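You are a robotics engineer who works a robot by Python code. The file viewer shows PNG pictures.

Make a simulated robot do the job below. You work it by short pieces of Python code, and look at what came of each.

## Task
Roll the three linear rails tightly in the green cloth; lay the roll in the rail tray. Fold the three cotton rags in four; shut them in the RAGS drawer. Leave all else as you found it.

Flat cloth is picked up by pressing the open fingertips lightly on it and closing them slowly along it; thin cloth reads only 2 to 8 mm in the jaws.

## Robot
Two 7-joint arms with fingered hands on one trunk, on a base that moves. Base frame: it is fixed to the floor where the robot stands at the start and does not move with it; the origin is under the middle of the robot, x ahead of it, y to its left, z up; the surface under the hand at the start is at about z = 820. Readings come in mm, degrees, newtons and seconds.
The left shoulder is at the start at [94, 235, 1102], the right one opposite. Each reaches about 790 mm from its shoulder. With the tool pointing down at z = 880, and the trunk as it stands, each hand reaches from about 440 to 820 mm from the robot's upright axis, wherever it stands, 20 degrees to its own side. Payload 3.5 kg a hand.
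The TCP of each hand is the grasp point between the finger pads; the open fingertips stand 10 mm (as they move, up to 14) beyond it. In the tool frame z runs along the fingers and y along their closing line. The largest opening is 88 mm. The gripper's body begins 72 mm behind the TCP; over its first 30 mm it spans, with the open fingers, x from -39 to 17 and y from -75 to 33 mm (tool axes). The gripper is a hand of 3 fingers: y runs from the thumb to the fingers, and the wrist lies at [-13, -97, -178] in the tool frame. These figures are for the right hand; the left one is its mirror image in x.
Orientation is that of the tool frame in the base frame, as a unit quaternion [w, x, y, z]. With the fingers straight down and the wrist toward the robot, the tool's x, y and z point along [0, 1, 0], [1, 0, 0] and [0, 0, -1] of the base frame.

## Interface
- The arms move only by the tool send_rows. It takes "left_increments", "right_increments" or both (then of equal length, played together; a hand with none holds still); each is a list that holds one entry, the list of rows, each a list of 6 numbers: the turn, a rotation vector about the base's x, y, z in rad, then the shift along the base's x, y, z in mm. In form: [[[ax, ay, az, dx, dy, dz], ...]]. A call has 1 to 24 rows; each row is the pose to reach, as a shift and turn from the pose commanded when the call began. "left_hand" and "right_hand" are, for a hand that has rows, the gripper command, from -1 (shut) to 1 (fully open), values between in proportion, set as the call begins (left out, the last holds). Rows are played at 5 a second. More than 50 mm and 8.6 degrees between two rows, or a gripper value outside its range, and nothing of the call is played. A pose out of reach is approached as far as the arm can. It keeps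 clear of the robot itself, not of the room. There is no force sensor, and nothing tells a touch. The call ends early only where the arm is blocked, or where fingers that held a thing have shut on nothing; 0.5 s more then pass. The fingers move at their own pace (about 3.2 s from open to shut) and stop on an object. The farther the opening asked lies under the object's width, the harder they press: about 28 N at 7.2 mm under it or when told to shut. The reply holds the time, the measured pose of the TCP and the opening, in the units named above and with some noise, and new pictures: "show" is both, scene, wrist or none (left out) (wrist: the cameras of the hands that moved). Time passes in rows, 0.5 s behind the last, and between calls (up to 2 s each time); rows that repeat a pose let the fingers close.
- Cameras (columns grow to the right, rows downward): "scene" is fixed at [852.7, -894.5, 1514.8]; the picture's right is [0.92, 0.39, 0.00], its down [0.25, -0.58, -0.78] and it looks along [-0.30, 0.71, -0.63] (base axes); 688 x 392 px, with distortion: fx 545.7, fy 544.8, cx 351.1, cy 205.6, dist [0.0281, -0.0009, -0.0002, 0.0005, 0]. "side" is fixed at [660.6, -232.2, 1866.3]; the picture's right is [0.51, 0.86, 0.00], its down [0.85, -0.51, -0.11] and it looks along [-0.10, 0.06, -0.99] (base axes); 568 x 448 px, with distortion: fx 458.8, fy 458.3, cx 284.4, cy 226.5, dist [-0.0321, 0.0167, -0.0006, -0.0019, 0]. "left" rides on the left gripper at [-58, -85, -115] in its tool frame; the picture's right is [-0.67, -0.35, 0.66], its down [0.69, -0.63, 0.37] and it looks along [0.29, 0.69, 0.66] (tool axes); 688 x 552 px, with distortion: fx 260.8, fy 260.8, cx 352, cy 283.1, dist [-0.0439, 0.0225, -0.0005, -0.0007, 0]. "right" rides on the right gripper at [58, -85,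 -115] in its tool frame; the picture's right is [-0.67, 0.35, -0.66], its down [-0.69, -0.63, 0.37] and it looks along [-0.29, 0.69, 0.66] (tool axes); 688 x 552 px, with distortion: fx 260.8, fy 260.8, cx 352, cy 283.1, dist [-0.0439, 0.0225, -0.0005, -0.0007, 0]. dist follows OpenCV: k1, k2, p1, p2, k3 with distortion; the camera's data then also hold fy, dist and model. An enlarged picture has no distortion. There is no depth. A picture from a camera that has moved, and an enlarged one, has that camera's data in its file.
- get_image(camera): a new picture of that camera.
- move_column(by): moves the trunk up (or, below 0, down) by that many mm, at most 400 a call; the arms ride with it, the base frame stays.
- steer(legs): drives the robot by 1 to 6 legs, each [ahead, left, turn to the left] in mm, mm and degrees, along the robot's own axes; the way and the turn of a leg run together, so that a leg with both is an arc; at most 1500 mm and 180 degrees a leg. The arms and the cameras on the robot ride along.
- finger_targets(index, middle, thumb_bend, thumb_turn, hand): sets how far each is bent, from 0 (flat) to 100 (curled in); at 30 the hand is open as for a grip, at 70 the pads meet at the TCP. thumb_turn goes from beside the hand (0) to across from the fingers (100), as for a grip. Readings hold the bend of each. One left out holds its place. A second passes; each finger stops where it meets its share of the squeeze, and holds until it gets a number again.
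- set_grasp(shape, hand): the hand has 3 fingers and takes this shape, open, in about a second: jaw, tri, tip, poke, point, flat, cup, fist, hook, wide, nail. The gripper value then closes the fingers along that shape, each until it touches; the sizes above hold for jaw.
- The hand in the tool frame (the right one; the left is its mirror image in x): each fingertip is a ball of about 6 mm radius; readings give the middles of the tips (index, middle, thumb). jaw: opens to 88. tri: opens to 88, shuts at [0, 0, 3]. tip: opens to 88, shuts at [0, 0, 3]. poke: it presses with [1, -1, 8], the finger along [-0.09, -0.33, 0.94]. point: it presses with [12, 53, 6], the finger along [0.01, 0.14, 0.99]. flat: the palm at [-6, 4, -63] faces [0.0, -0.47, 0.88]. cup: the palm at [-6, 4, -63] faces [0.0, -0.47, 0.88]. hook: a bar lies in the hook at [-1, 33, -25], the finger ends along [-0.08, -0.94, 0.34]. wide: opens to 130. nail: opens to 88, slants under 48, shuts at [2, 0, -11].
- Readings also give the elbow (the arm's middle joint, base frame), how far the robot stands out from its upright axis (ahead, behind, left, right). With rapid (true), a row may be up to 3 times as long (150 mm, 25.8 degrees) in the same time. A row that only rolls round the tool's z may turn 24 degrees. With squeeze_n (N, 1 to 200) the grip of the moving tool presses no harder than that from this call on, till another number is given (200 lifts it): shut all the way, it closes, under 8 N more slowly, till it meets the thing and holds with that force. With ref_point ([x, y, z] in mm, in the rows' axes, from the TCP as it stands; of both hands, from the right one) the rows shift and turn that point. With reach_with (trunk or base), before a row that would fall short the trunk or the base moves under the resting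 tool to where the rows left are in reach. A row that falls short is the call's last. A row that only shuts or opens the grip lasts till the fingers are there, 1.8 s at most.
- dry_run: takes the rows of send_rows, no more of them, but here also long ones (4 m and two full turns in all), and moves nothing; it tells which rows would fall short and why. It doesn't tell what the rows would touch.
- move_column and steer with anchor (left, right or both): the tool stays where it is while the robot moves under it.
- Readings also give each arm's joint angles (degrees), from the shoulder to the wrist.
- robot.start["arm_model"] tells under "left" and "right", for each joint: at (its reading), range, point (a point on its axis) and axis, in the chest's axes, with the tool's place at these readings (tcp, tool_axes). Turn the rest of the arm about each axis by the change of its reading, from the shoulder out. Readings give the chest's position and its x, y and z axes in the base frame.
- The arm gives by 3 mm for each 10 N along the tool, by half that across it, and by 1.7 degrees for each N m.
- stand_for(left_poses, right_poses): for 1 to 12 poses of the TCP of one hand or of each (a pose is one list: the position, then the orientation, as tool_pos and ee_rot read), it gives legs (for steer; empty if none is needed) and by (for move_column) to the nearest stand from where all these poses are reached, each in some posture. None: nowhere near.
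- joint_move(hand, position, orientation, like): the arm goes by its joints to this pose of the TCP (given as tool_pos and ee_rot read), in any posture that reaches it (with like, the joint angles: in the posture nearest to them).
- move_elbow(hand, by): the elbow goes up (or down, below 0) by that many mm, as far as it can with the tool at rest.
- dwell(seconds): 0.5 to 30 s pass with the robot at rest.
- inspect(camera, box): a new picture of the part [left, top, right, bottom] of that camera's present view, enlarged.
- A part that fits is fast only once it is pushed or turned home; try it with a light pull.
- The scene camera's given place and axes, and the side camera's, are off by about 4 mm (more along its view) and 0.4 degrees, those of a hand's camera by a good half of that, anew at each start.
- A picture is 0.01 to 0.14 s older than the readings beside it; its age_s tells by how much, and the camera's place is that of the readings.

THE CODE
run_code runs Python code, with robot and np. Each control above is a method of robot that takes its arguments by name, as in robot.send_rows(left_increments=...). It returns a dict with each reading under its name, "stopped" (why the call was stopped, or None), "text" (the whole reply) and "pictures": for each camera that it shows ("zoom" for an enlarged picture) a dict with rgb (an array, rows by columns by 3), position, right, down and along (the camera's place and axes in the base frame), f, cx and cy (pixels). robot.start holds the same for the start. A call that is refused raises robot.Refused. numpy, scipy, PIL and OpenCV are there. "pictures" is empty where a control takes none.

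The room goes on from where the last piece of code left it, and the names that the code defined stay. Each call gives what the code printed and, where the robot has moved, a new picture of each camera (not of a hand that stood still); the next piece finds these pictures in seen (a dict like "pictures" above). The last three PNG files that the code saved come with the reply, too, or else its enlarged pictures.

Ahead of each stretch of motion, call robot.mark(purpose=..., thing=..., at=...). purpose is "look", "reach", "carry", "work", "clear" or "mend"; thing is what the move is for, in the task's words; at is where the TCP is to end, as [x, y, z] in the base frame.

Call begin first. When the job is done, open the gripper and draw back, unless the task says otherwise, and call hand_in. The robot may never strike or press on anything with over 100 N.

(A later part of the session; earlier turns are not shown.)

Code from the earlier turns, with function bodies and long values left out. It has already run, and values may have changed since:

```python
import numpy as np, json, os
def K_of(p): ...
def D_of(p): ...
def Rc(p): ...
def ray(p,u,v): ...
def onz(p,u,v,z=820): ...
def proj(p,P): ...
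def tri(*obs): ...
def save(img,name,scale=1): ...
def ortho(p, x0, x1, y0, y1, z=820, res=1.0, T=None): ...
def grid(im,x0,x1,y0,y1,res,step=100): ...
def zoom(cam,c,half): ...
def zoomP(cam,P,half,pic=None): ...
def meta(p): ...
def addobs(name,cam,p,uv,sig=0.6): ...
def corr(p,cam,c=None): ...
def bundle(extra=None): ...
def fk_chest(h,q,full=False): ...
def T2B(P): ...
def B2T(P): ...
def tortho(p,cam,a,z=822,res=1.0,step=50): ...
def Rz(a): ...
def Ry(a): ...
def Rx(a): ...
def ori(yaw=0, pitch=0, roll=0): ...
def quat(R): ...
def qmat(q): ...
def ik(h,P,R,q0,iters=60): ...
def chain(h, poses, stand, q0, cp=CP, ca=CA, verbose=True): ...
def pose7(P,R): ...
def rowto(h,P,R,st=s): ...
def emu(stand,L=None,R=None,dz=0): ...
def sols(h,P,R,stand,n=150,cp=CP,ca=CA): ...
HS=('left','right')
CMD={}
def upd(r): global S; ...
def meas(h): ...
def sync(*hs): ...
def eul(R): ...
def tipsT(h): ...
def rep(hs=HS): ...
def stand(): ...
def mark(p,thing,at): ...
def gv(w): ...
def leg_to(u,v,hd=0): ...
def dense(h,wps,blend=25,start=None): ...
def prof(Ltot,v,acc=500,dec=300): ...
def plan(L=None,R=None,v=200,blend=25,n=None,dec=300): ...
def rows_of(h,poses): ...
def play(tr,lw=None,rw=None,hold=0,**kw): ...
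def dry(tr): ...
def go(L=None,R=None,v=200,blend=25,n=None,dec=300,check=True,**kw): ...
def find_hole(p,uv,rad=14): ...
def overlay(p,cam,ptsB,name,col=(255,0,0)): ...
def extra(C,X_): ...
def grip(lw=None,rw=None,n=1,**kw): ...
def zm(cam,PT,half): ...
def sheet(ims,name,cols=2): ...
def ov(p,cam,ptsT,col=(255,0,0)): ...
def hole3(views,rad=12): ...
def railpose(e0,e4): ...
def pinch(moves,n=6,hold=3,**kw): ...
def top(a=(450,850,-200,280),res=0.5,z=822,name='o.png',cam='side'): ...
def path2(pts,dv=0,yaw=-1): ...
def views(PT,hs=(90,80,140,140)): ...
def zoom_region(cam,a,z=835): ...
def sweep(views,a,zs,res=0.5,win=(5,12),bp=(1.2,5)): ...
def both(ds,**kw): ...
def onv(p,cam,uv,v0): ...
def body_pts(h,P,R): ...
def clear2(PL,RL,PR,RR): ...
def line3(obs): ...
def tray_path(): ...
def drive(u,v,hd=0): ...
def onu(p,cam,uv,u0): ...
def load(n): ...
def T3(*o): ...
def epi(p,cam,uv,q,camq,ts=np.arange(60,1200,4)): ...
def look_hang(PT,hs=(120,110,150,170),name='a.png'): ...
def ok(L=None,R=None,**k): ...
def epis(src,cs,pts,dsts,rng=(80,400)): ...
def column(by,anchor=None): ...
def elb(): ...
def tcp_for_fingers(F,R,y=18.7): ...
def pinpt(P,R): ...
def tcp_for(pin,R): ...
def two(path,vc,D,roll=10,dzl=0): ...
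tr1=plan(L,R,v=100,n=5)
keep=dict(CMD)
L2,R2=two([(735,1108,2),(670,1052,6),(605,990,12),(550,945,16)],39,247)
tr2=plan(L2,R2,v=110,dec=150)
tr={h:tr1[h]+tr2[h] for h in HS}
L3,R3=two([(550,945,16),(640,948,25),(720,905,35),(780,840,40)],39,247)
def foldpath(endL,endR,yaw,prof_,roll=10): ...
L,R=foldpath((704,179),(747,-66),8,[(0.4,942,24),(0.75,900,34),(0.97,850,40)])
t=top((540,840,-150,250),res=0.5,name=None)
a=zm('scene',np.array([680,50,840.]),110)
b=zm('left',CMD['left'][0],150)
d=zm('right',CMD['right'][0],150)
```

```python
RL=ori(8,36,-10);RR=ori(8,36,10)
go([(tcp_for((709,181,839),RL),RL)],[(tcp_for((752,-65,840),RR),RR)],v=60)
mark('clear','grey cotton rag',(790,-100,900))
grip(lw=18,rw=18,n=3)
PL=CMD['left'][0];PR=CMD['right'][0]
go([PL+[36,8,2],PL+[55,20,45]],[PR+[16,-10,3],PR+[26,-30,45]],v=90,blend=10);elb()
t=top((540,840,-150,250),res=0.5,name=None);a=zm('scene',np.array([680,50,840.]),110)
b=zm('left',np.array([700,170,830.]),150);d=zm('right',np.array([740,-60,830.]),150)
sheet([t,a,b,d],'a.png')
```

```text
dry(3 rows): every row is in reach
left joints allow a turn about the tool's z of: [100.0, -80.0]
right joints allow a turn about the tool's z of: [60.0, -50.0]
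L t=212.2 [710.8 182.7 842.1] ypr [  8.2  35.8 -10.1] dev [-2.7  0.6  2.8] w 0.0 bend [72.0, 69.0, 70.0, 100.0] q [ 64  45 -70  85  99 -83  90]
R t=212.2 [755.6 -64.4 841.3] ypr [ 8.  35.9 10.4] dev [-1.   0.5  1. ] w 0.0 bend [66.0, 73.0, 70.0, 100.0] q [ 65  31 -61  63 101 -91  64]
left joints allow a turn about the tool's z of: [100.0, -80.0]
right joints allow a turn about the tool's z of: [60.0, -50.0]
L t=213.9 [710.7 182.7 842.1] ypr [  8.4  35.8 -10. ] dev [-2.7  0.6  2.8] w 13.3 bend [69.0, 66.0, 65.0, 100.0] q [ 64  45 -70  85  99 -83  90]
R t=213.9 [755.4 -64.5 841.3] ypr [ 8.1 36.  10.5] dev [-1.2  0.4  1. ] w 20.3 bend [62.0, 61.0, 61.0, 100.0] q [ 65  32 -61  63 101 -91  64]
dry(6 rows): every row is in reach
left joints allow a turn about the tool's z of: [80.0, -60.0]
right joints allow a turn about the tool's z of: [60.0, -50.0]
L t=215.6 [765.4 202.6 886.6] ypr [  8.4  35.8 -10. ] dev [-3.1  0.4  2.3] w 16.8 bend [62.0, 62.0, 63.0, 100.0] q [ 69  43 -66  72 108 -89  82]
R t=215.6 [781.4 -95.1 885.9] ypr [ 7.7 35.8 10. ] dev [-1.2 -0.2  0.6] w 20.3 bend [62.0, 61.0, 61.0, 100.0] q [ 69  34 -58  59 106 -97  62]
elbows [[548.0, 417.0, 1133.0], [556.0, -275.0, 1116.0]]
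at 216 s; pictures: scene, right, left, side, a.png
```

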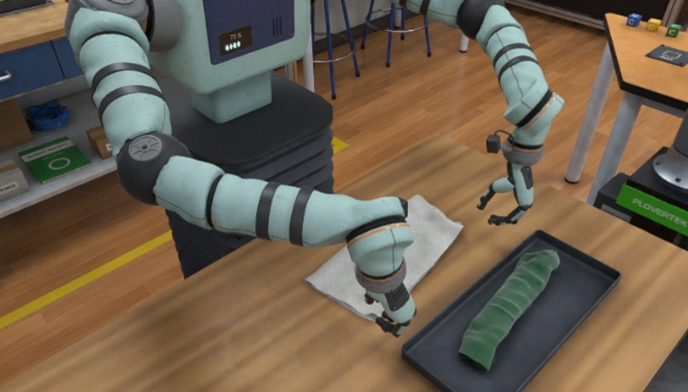

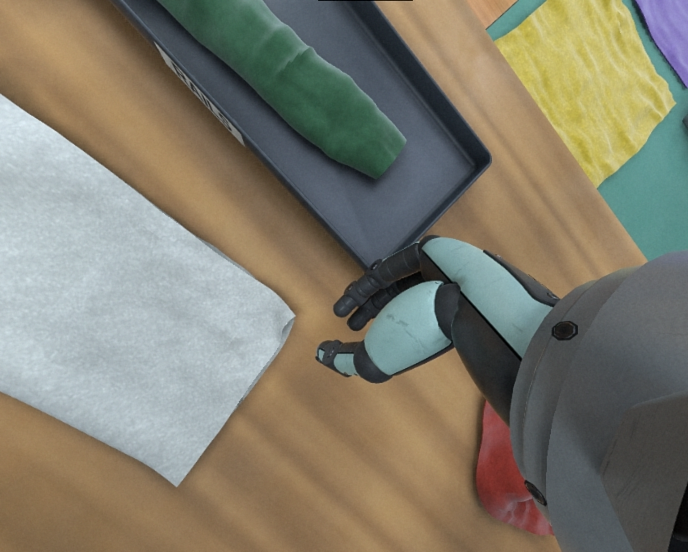

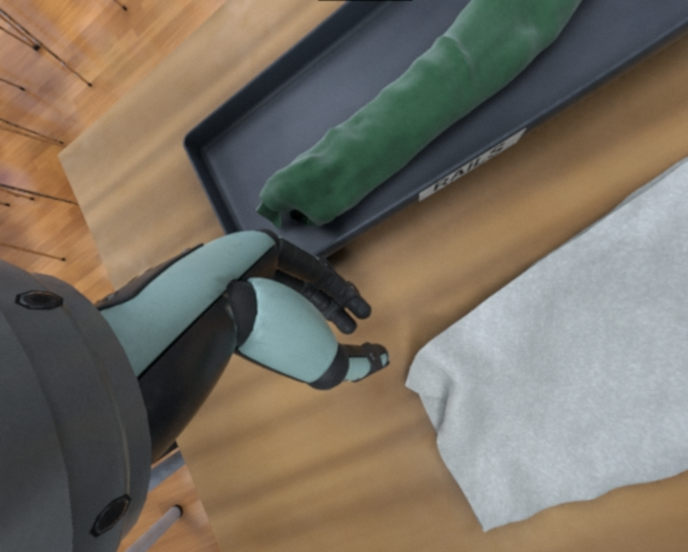

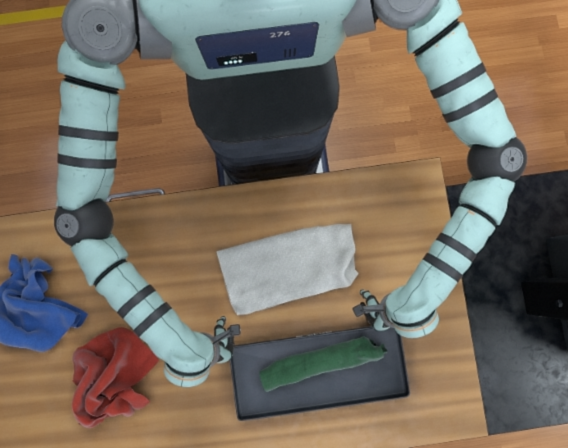

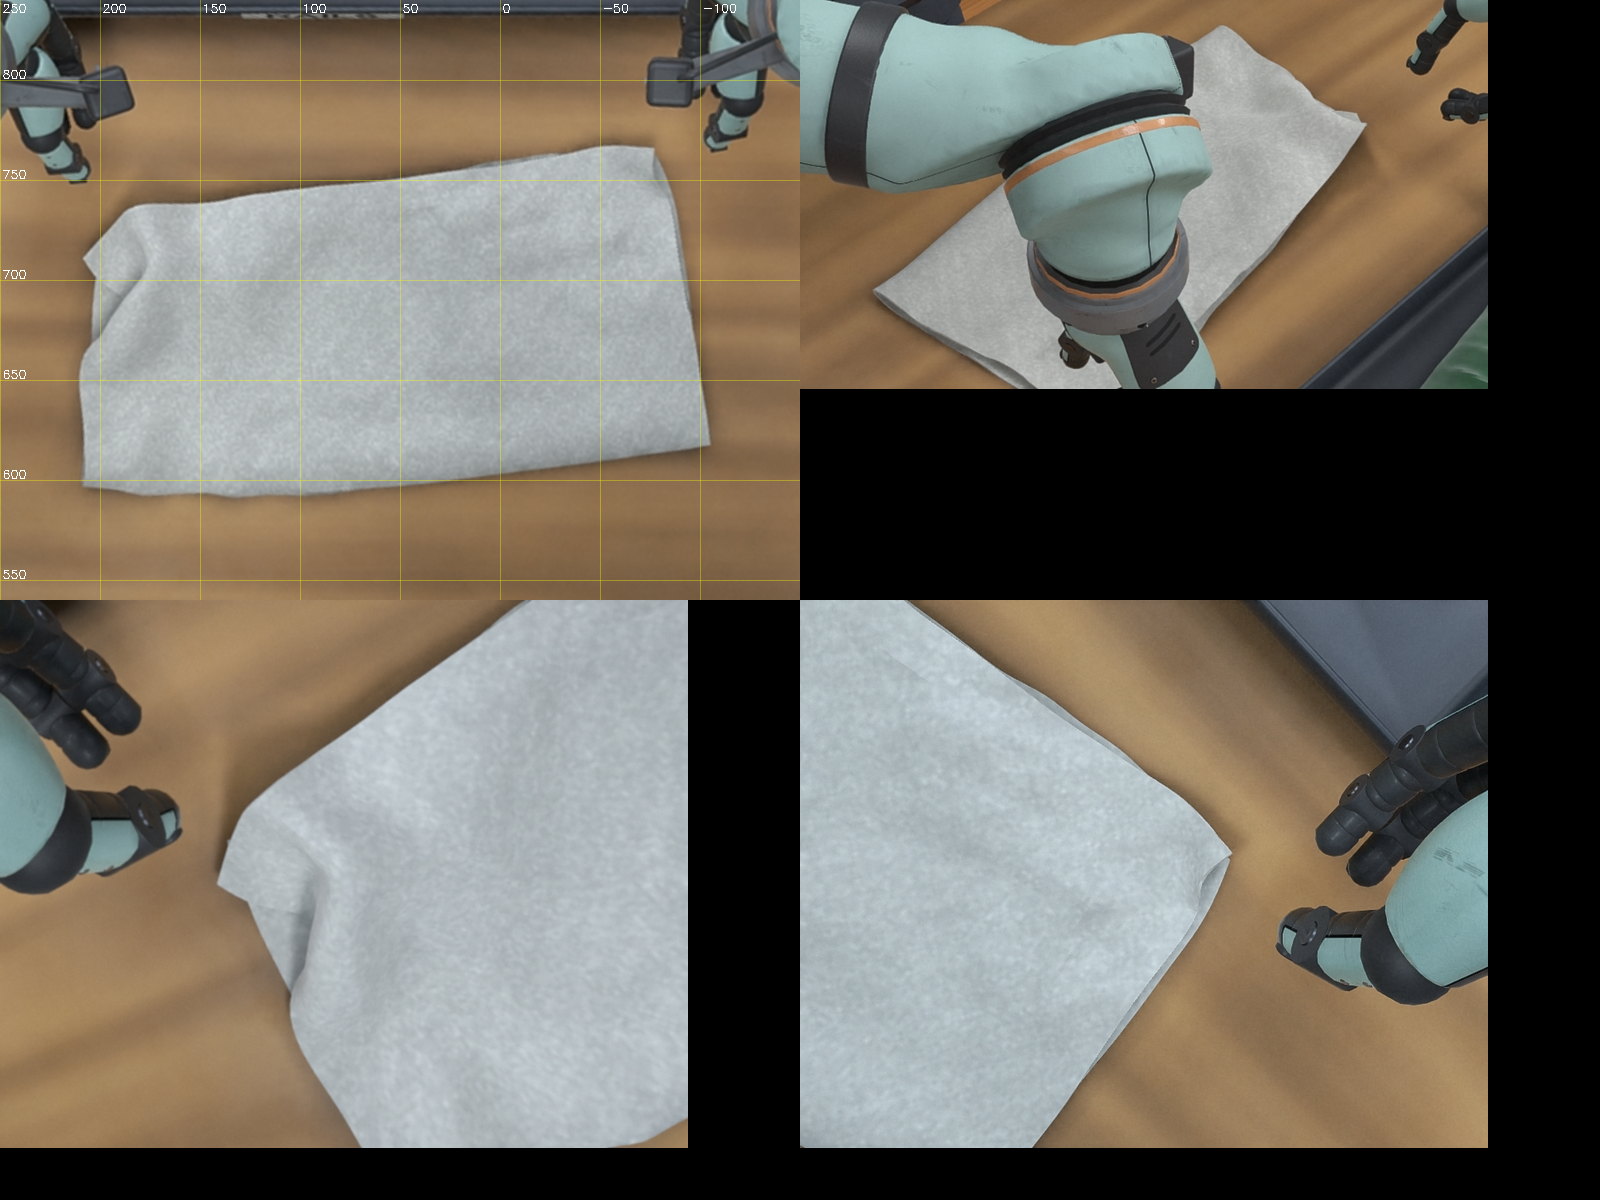

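```python
sync('left','right')
R=ori(94,0,0);Pc=np.array([675,57,831.])
L=[(np.array([730,300,950.]),ori(0,15,-30))]
Rr=[(np.array([730,-30,900.]),ori(50,18,5)),(Pc+[0,0,35],R),(Pc+[0,0,6],R)]
tr=plan(L,Rr,v=160);print([round(clear2(*l,*r)) for l,r in zip(tr['left'],tr['right'])])
if dry(tr):
    mark('reach','grey cotton rag (centre line)',Pc)
    tr['right']+=[(Pc+[0,0,2],R),(Pc,R)];tr['left']+=[tr['left'][-1]]*2
    play(tr,rw=42);elb();print(tipsT('right'))
    t=top((540,840,-150,250),res=0.5,name=None);a=zm('scene',Pc,90);d=zm('right',Pc,150);b=zm('left',Pc,110)
    sheet([t,a,b,d],'a.png')
```

```text
[179, 178, 181, 187, 195, 205, 216, 227, 232, 236, 235, 233, 232, 231, 229, 227, 224, 223, 226, 228]
dry(20 rows): every row is in reach
left joints allow a turn about the tool's z of: [100.0, -110.0]
right joints allow a turn about the tool's z of: [120.0, -210.0]
L t=220.9 [730.7 299.9 950.1] ypr [ -0.3  15.4 -29.8] dev [ 0.7 -0.1  0.1] w 16.8 bend [62.0, 62.0, 63.0, 100.0] q [ 48  73 -48 102 101 -60  64]
R t=220.9 [675.   56.8 831.7] ypr [93.9  0.   0. ] dev [ 0.  -0.2  0.7] w 41.6 bend [52.0, 51.0, 50.0, 100.0] q [ 50  25 -50  83  96 -77 -24]
elbows [[430.0, 548.0, 1153.0], [505.0, -259.0, 1016.0]]
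[[668.006  83.324 828.4  ]
 [682.558  84.527 828.2  ]
 [676.577  28.784 829.8  ]]
at 221 s; pictures: scene, right, left, side, a.png
```

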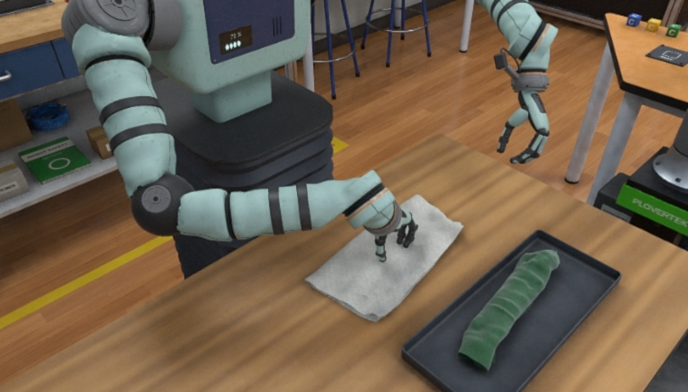

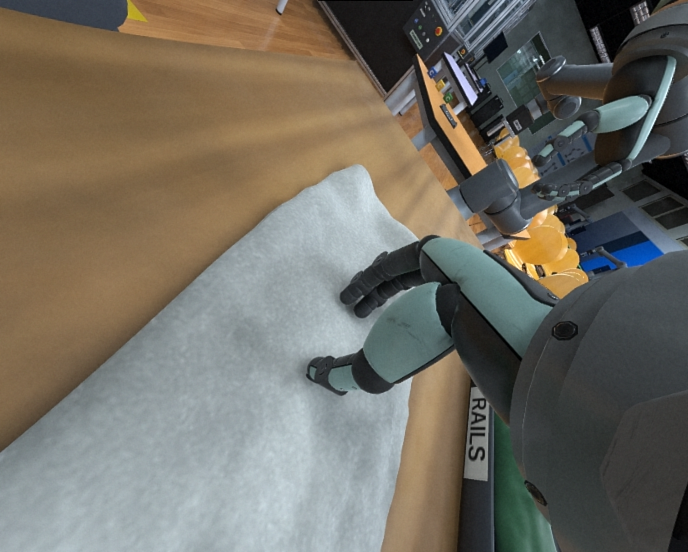

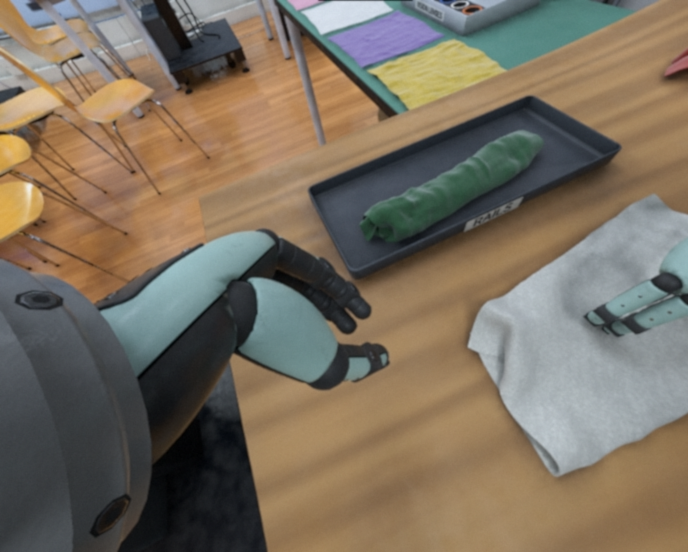

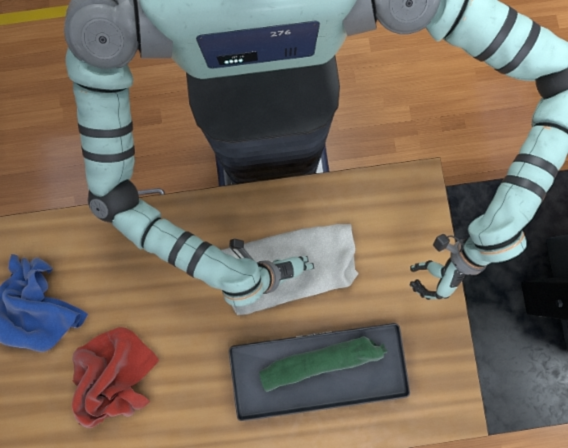

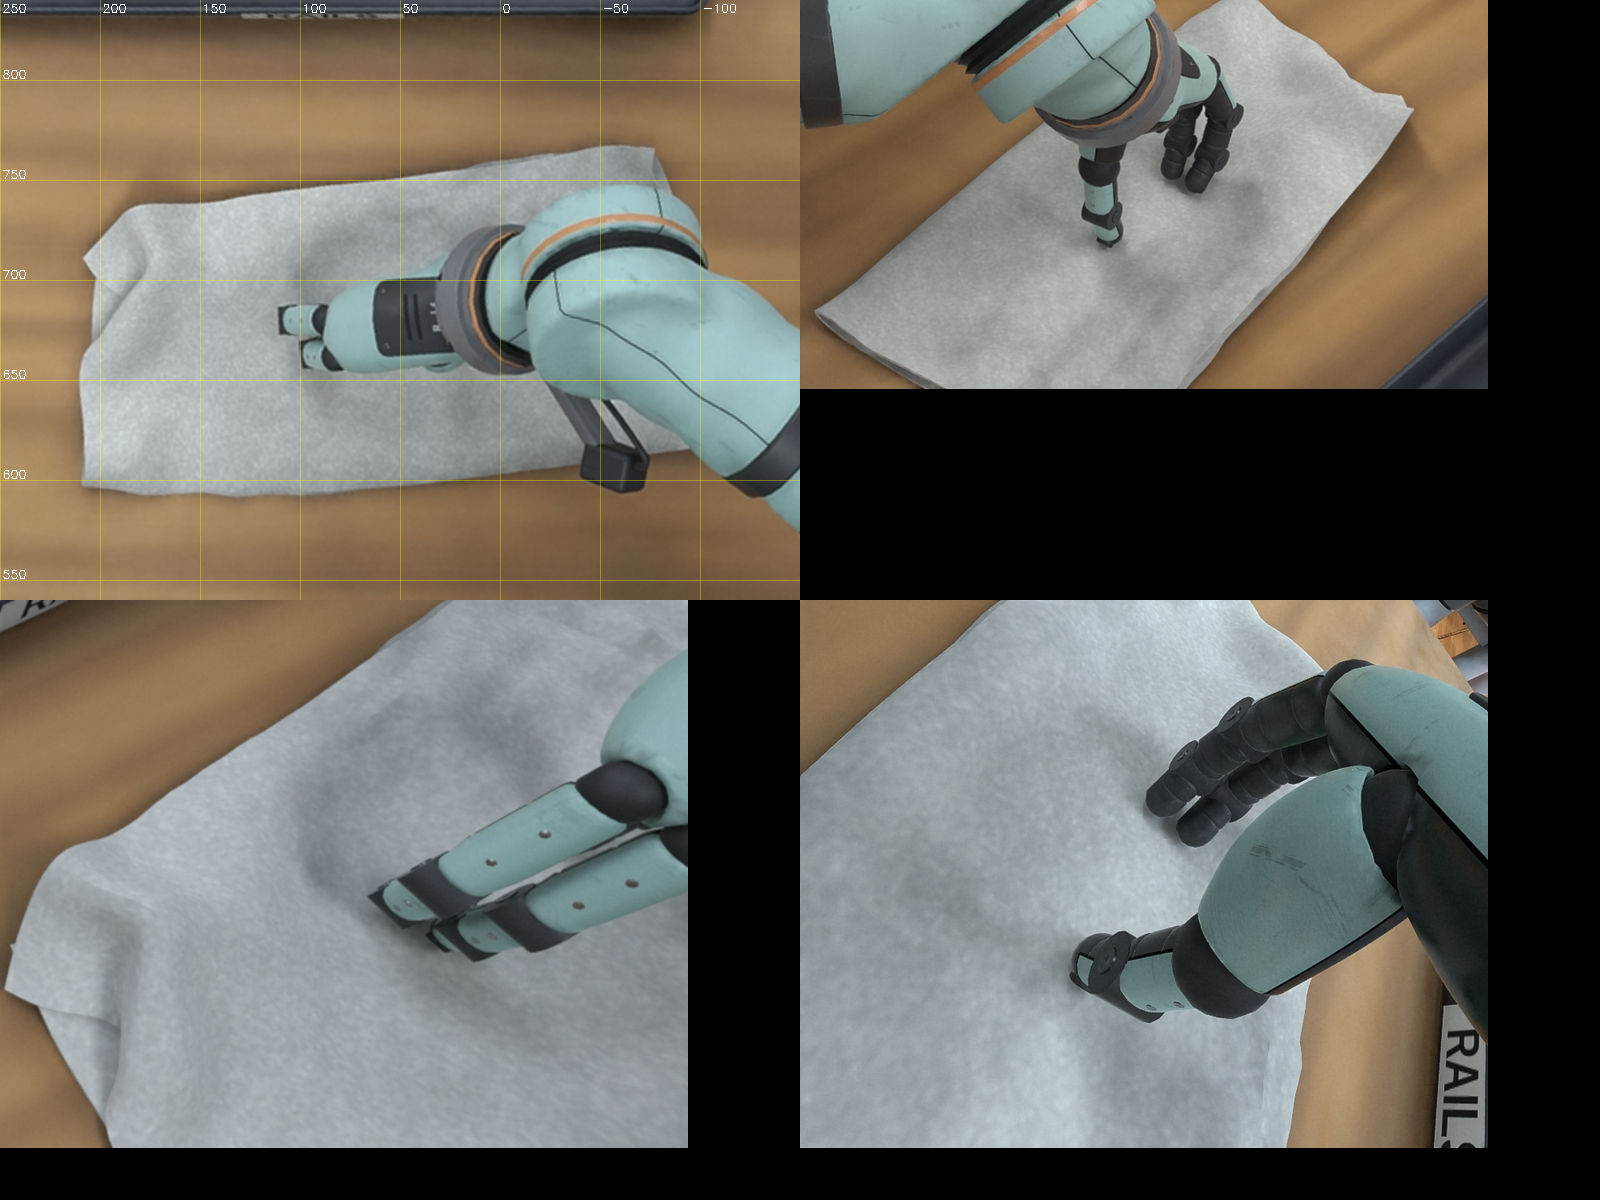

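```python
mark('work','grey cotton rag (second fold)',Pc)
play({'right':[(Pc+[0,0,-1.5],R)]*10},rw=0);print(tipsT('right'))
t=top((540,840,-150,250),res=0.5,name=None);a=zm('scene',Pc,90);d=zm('right',Pc,150);b=zm('left',Pc,130)
sheet([t,a,b,d],'a.png')
```

```text
right joints allow a turn about the tool's z of: [120.0, -210.0]
R t=223.3 [675.4  57.6 832.3] ypr [93.9 -0.  -0.1] dev [0.4 0.6 2.8] w 0.0 bend [70.0, 71.0, 68.0, 100.0] q [ 50  25 -50  83  96 -77 -24]
[[669.332  59.422 828.489]
 [683.647  59.707 828.217]
 [675.851  41.929 828.094]]
at 224 s; pictures: scene, right, side, a.png
```

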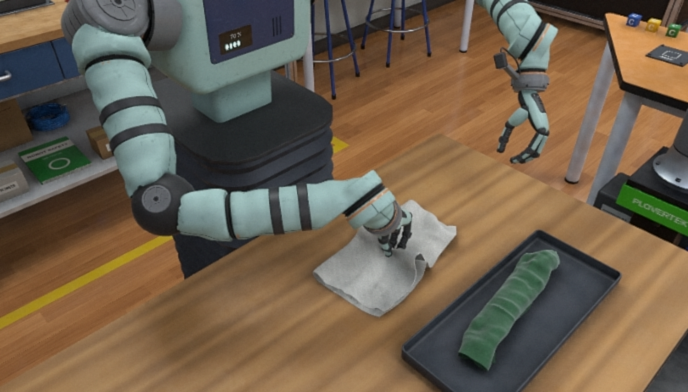

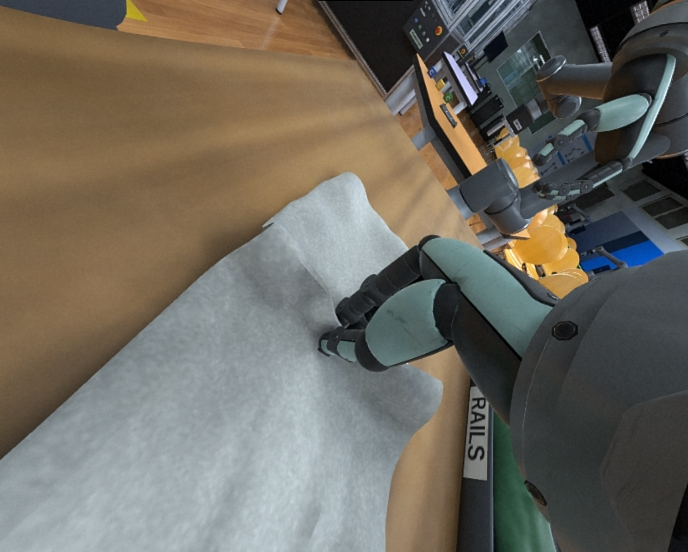

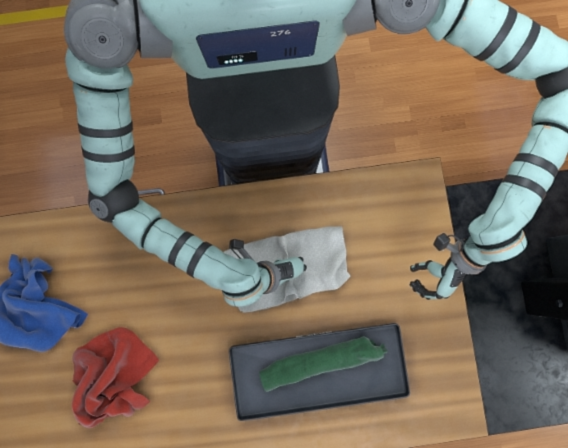

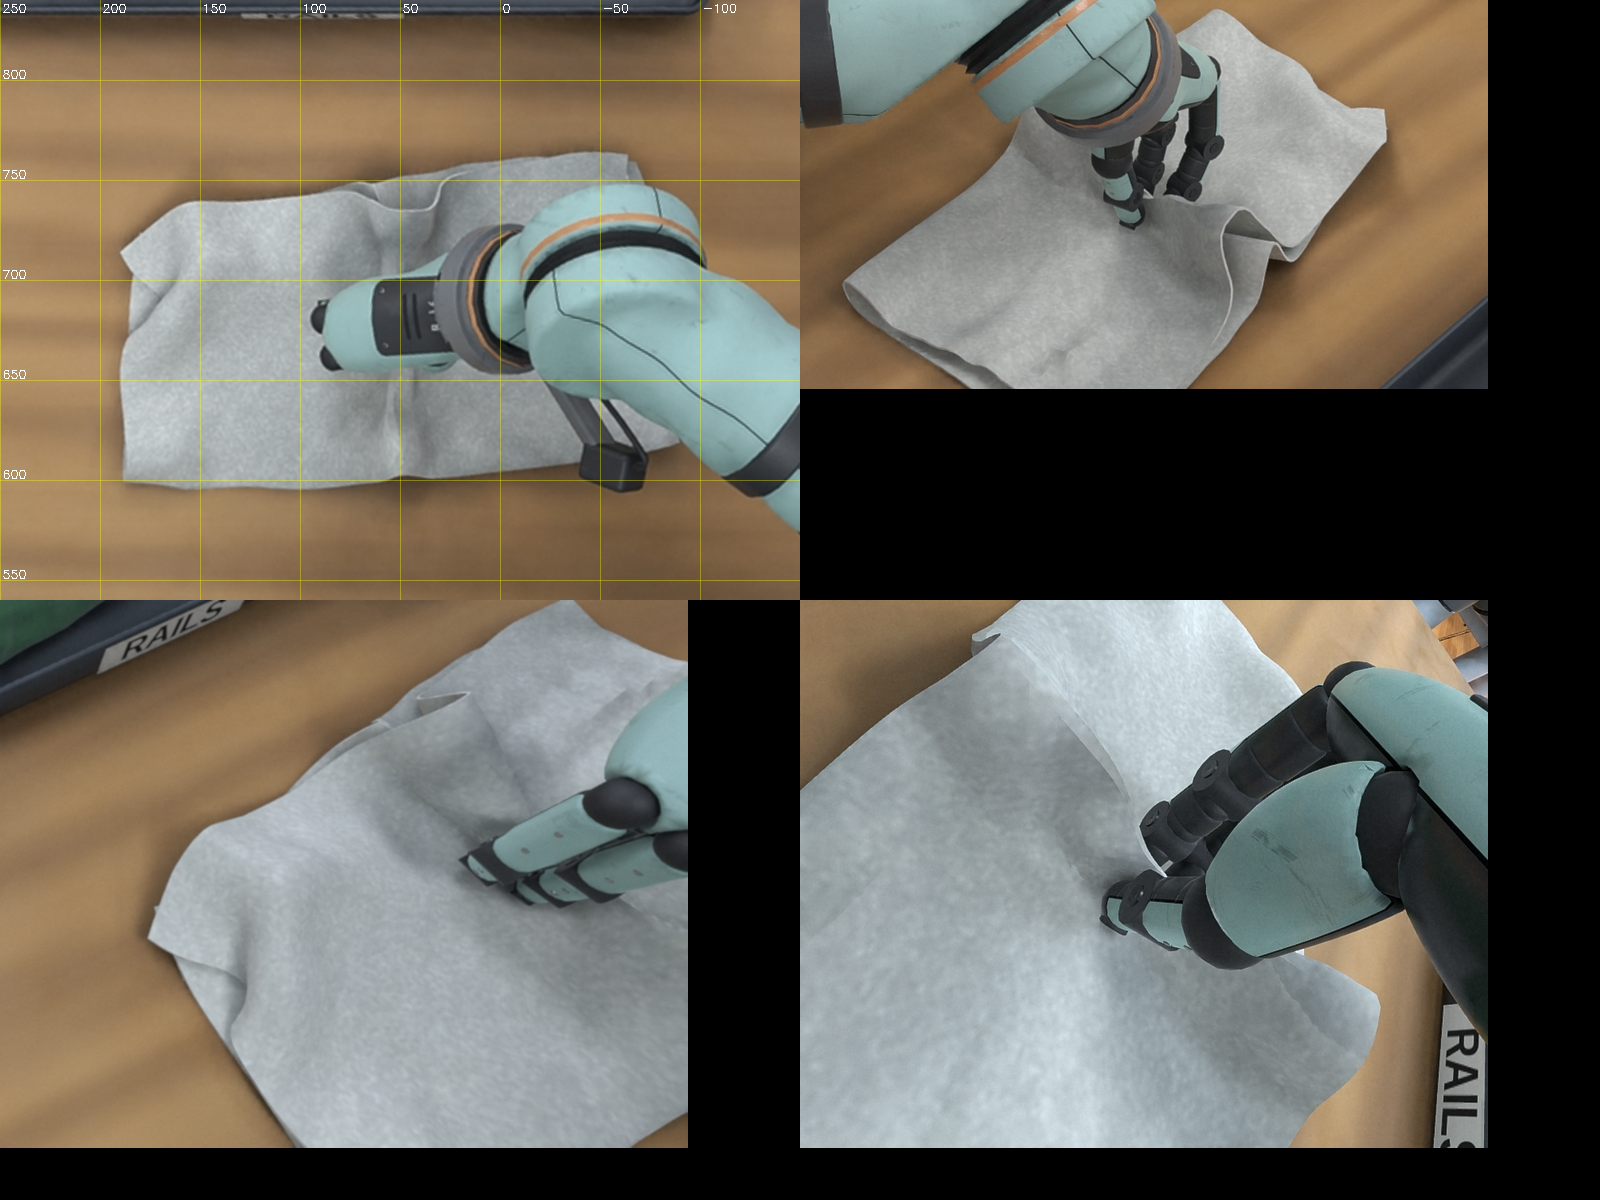

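```python
mark('work','grey cotton rag (second fold)',(665,40,1015))
go(R=[Pc+[0,0,150],np.array([665,40,1015.])],v=90);print(tipsT('right'));elb()
a,c,b,d=look_hang(np.array([668,45,930.]),(80,70,130,170))
```

```text
dry(12 rows): every row is in reach
right joints allow a turn about the tool's z of: [120.0, -70.0]
R t=226.6 [ 665.5   39.2 1015.3] ypr [93.9 -0.  -0.1] dev [ 0.5 -0.8  0.3] w 0.0 bend [71.0, 72.0, 68.0, 100.0] q [ 66  38 -46 101 116 -89  -1]
[[ 660.773   40.395 1011.591]
 [ 674.776   39.356 1012.518]
 [ 665.653   29.204 1012.396]]
elbows [[430.0, 549.0, 1153.0], [547.0, -299.0, 1113.0]]
at 227 s; pictures: scene, right, side, a.png
```

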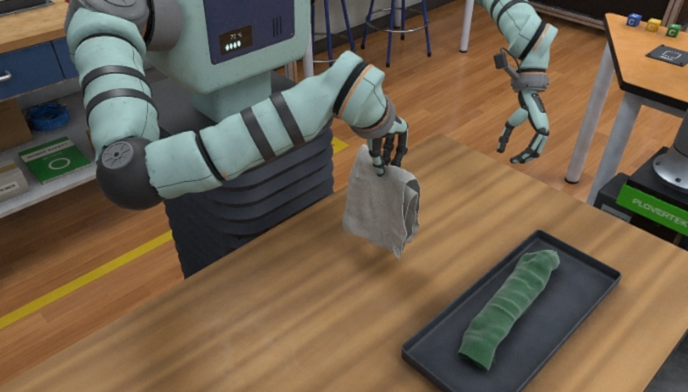

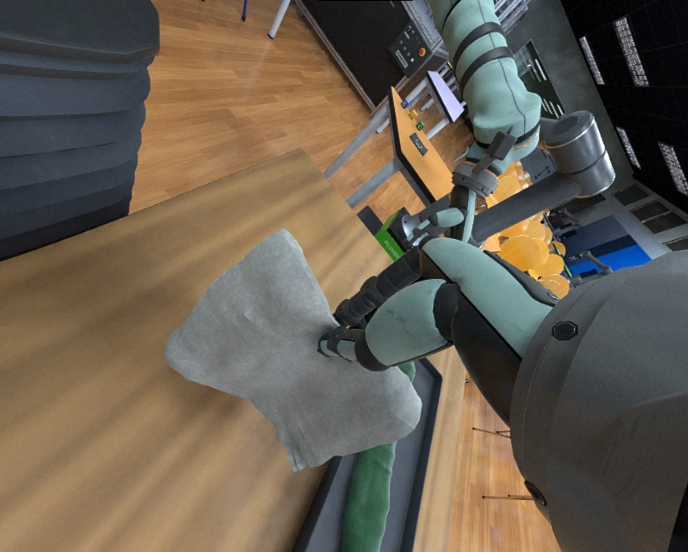

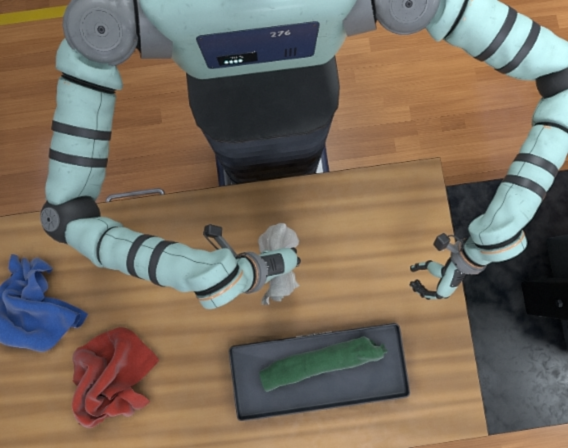

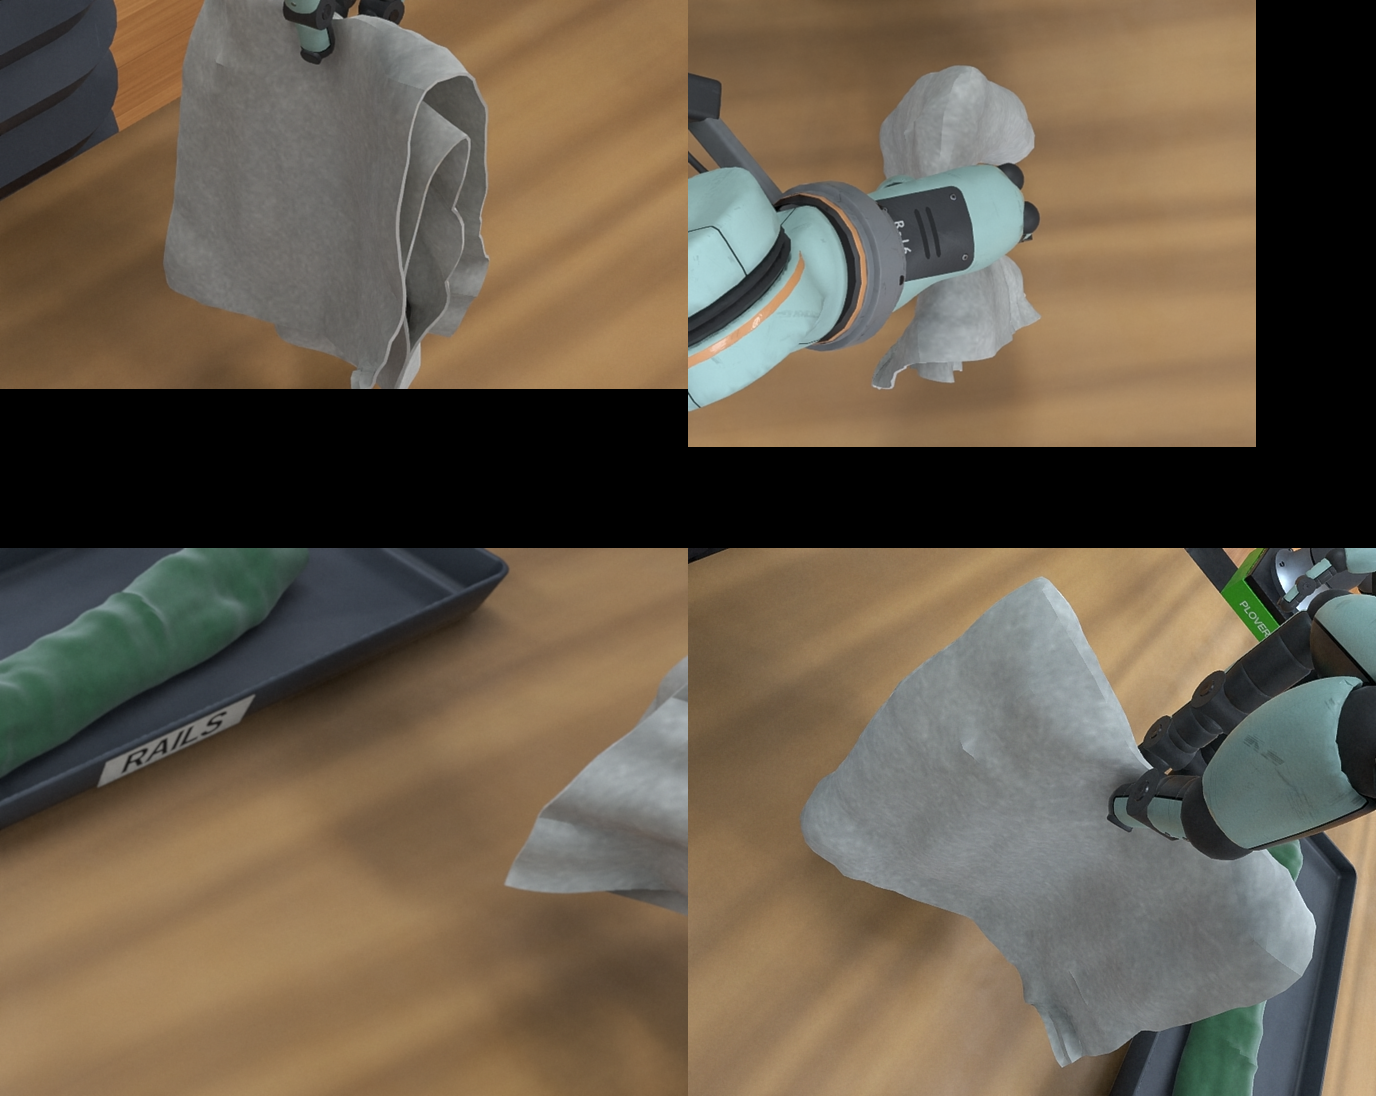

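```python
def laypath(Pf,yaw,prof_,roll=0):
    dv=np.array([np.cos(np.radians(yaw)),np.sin(np.radians(yaw)),0]);W=[]
    for s,z,p in prof_:
        R=ori(yaw,p,roll);W.append((tcp_for(np.array([Pf[0],Pf[1],0.])-s*dv+[0,0,z],R),R))
    return W
def chain(h,segs):
    keep=dict(CMD);out=[]
    for w,k in segs:
        t=plan(**{('L' if h=='left' else 'R'):w},**k)[h];out+=t;CMD[h]=t[-1]
    CMD.update(keep);return out
W=laypath((572,-185),90,[(205,1000,12),(150,958,24),(90,908,33),(35,862,37),(0,845,37)])
tr={'right':chain('right',[([W[0]],dict(v=200)),(W[1:],dict(v=100,dec=150))])}
if dry(tr):
    mark('carry','grey cotton rag (folded, onto the table)',W[-1][0])
    play(tr);elb()
    t=top((450,720,-420,-100),res=0.5,name=None);a=zm('scene',np.array([570,-250,840.]),90);d=zm('right',np.array([570,-250,830.]),220)
    sheet([t,a,d],'a.png')
```

```text
dry(29 rows): every row is in reach
right joints allow a turn about the tool's z of: [160.0, -190.0]
right joints allow a turn about the tool's z of: [170.0, -250.0]
R t=235.3 [ 572.1 -181.3  845.9] ypr [90.3 37.   0.2] dev [ 0.1 -0.9  0.6] w 0.0 bend [71.0, 71.0, 68.0, 100.0] q [  40   55  -53  120   95 -110   10]
elbows [[430.0, 549.0, 1152.0], [439.0, -401.0, 1061.0]]
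at 235 s; pictures: scene, right, side, a.png
```

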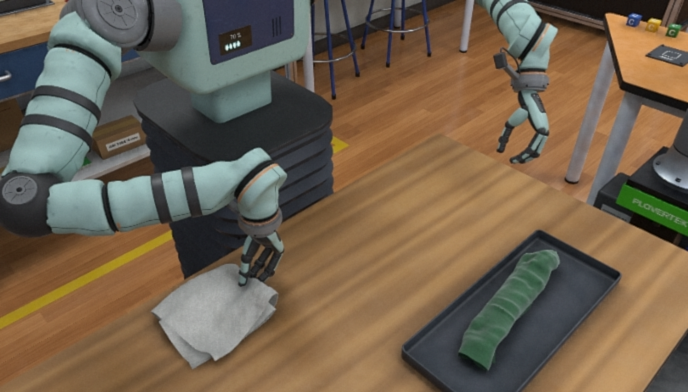

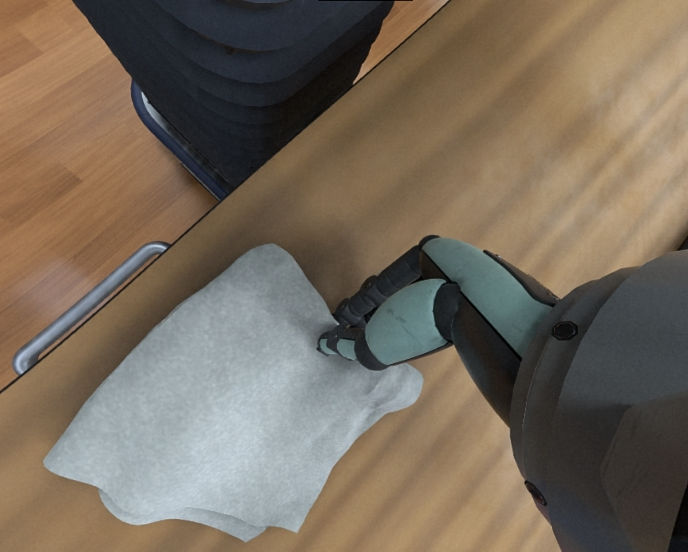

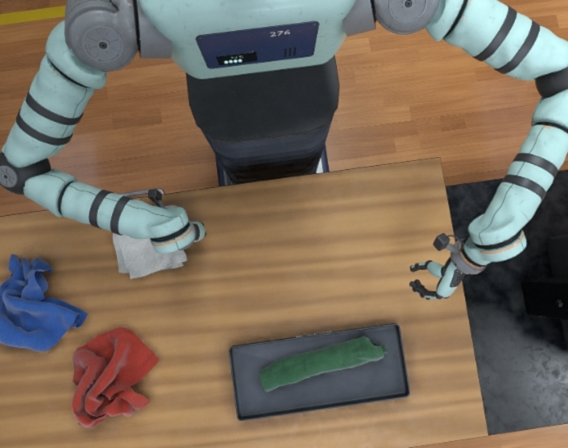

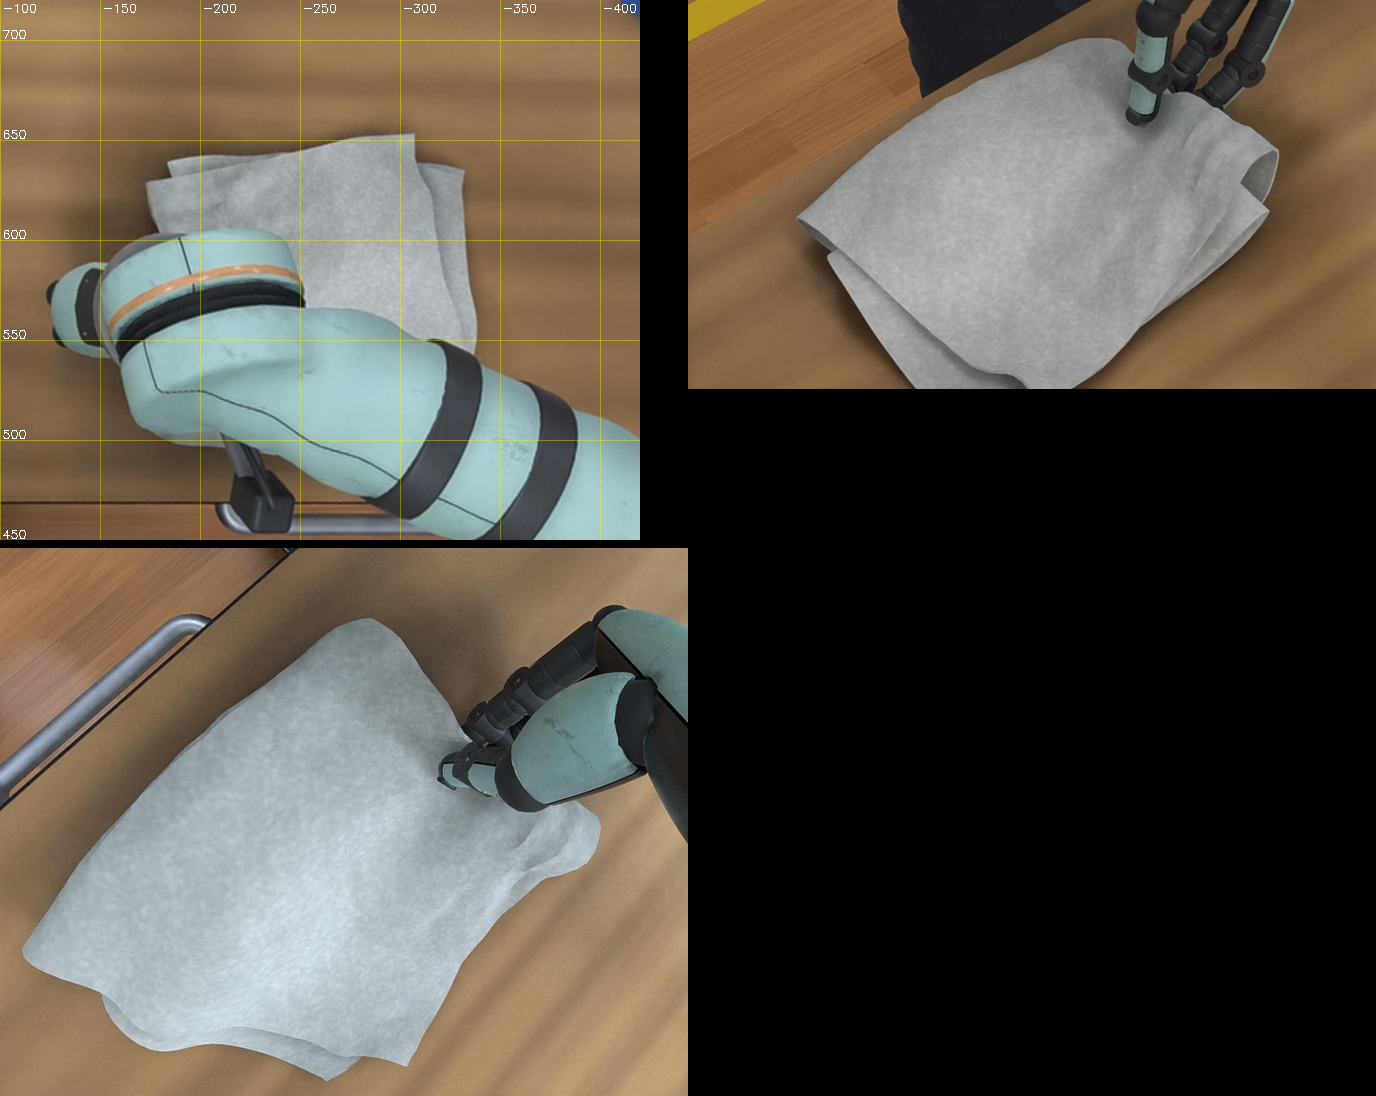

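```python
t1=top((740,1000,-490,-220),res=0.4,name=None);t2=top((520,790,-640,-370),res=0.4,name=None)
sheet([t1,t2],'a.png')
```

```text
at 235 s; pictures: a.png
```

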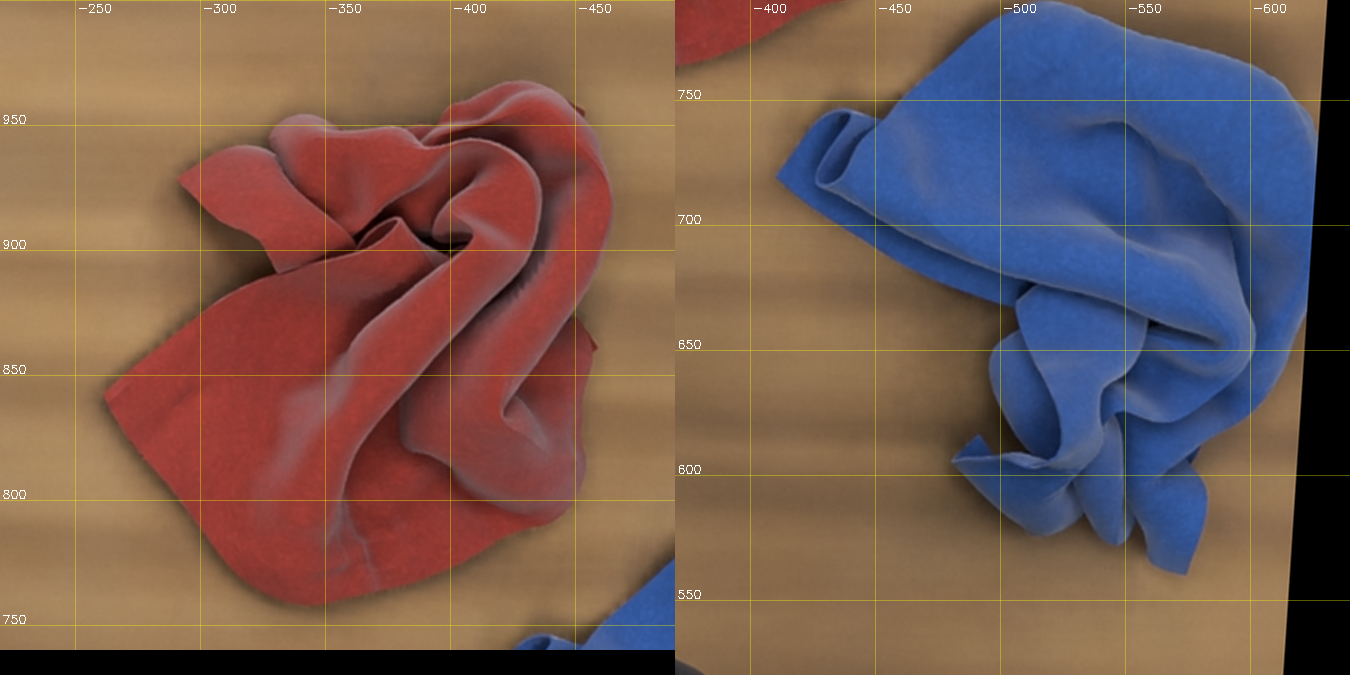

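```python
st=stand();print(st)
for sv in (-120,-150,-180,-210):
    dv=sv-54
    r1=[ok(L=[(np.array([838,-290-dv,900.]),ori(yw,pt,0)),(np.array([838,-290-dv,829.]),ori(yw,pt,0))]) for yw,pt in ((0,0),(-15,0),(-10,-8))]
    L,R=two([(785,1145,0),(670,1052,6),(550,945,16),(640,942,24),(750,840,36)],30-dv,260)
    r2=ok(L,R)
    print(sv,r1,r2)
```

```text
[227.493  53.624  -0.156]
-120 [False, False, False] True
-150 [False, False, False] True
-180 [False, True, True] True
-210 [True, True, True] False
at 235 s; pictures: scene, side
```

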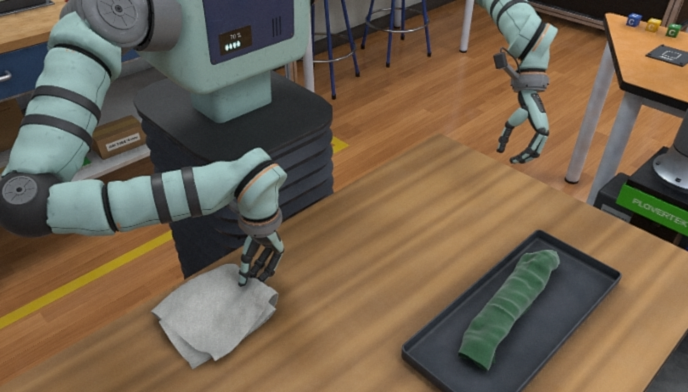

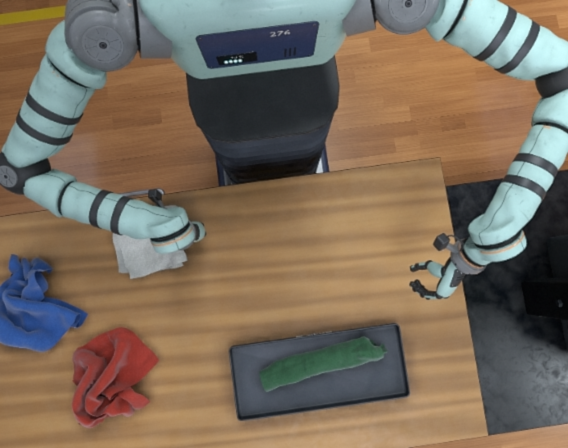

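```python
import glob,os
fs=sorted(glob.glob('**/*.png',recursive=True)+glob.glob('/tmp/**/*.png',recursive=True));print(len(fs),fs[:30]);print(os.getcwd())
p0=robot.start['pictures'];sheet([p0[k] for k in ['scene','side','left','right']],'a.png')
print(robot.start['stands out'])
```

```text
873 ['a.png', 'all.png', 'b.png', 'o.png', 'pics/000_left.png', 'pics/000_right.png', 'pics/000_scene.png', 'pics/000_side.png', 'pics/001_left.png', 'pics/001_right.png', 'pics/001_scene.png', 'pics/001_side.png', 'pics/002_zoom.png', 'pics/003_zoom.png', 'pics/004_zoom.png', 'pics/005_zoom.png', 'pics/006_zoom.png', 'pics/007_zoom.png', 'pics/008_zoom.png', 'pics/009_zoom.png', 'pics/010_zoom.png', 'pics/011_zoom.png', 'pics/012_zoom.png', 'pics/013_zoom.png', 'pics/014_zoom.png', 'pics/015_zoom.png', 'pics/016_zoom.png', 'pics/017_zoom.png', 'pics/018_zoom.png', 'pics/019_zoom.png']
/workdir/runs/start0
[550.0, 230.0, 490.0, 580.0]
at 235 s; pictures: a.png
```

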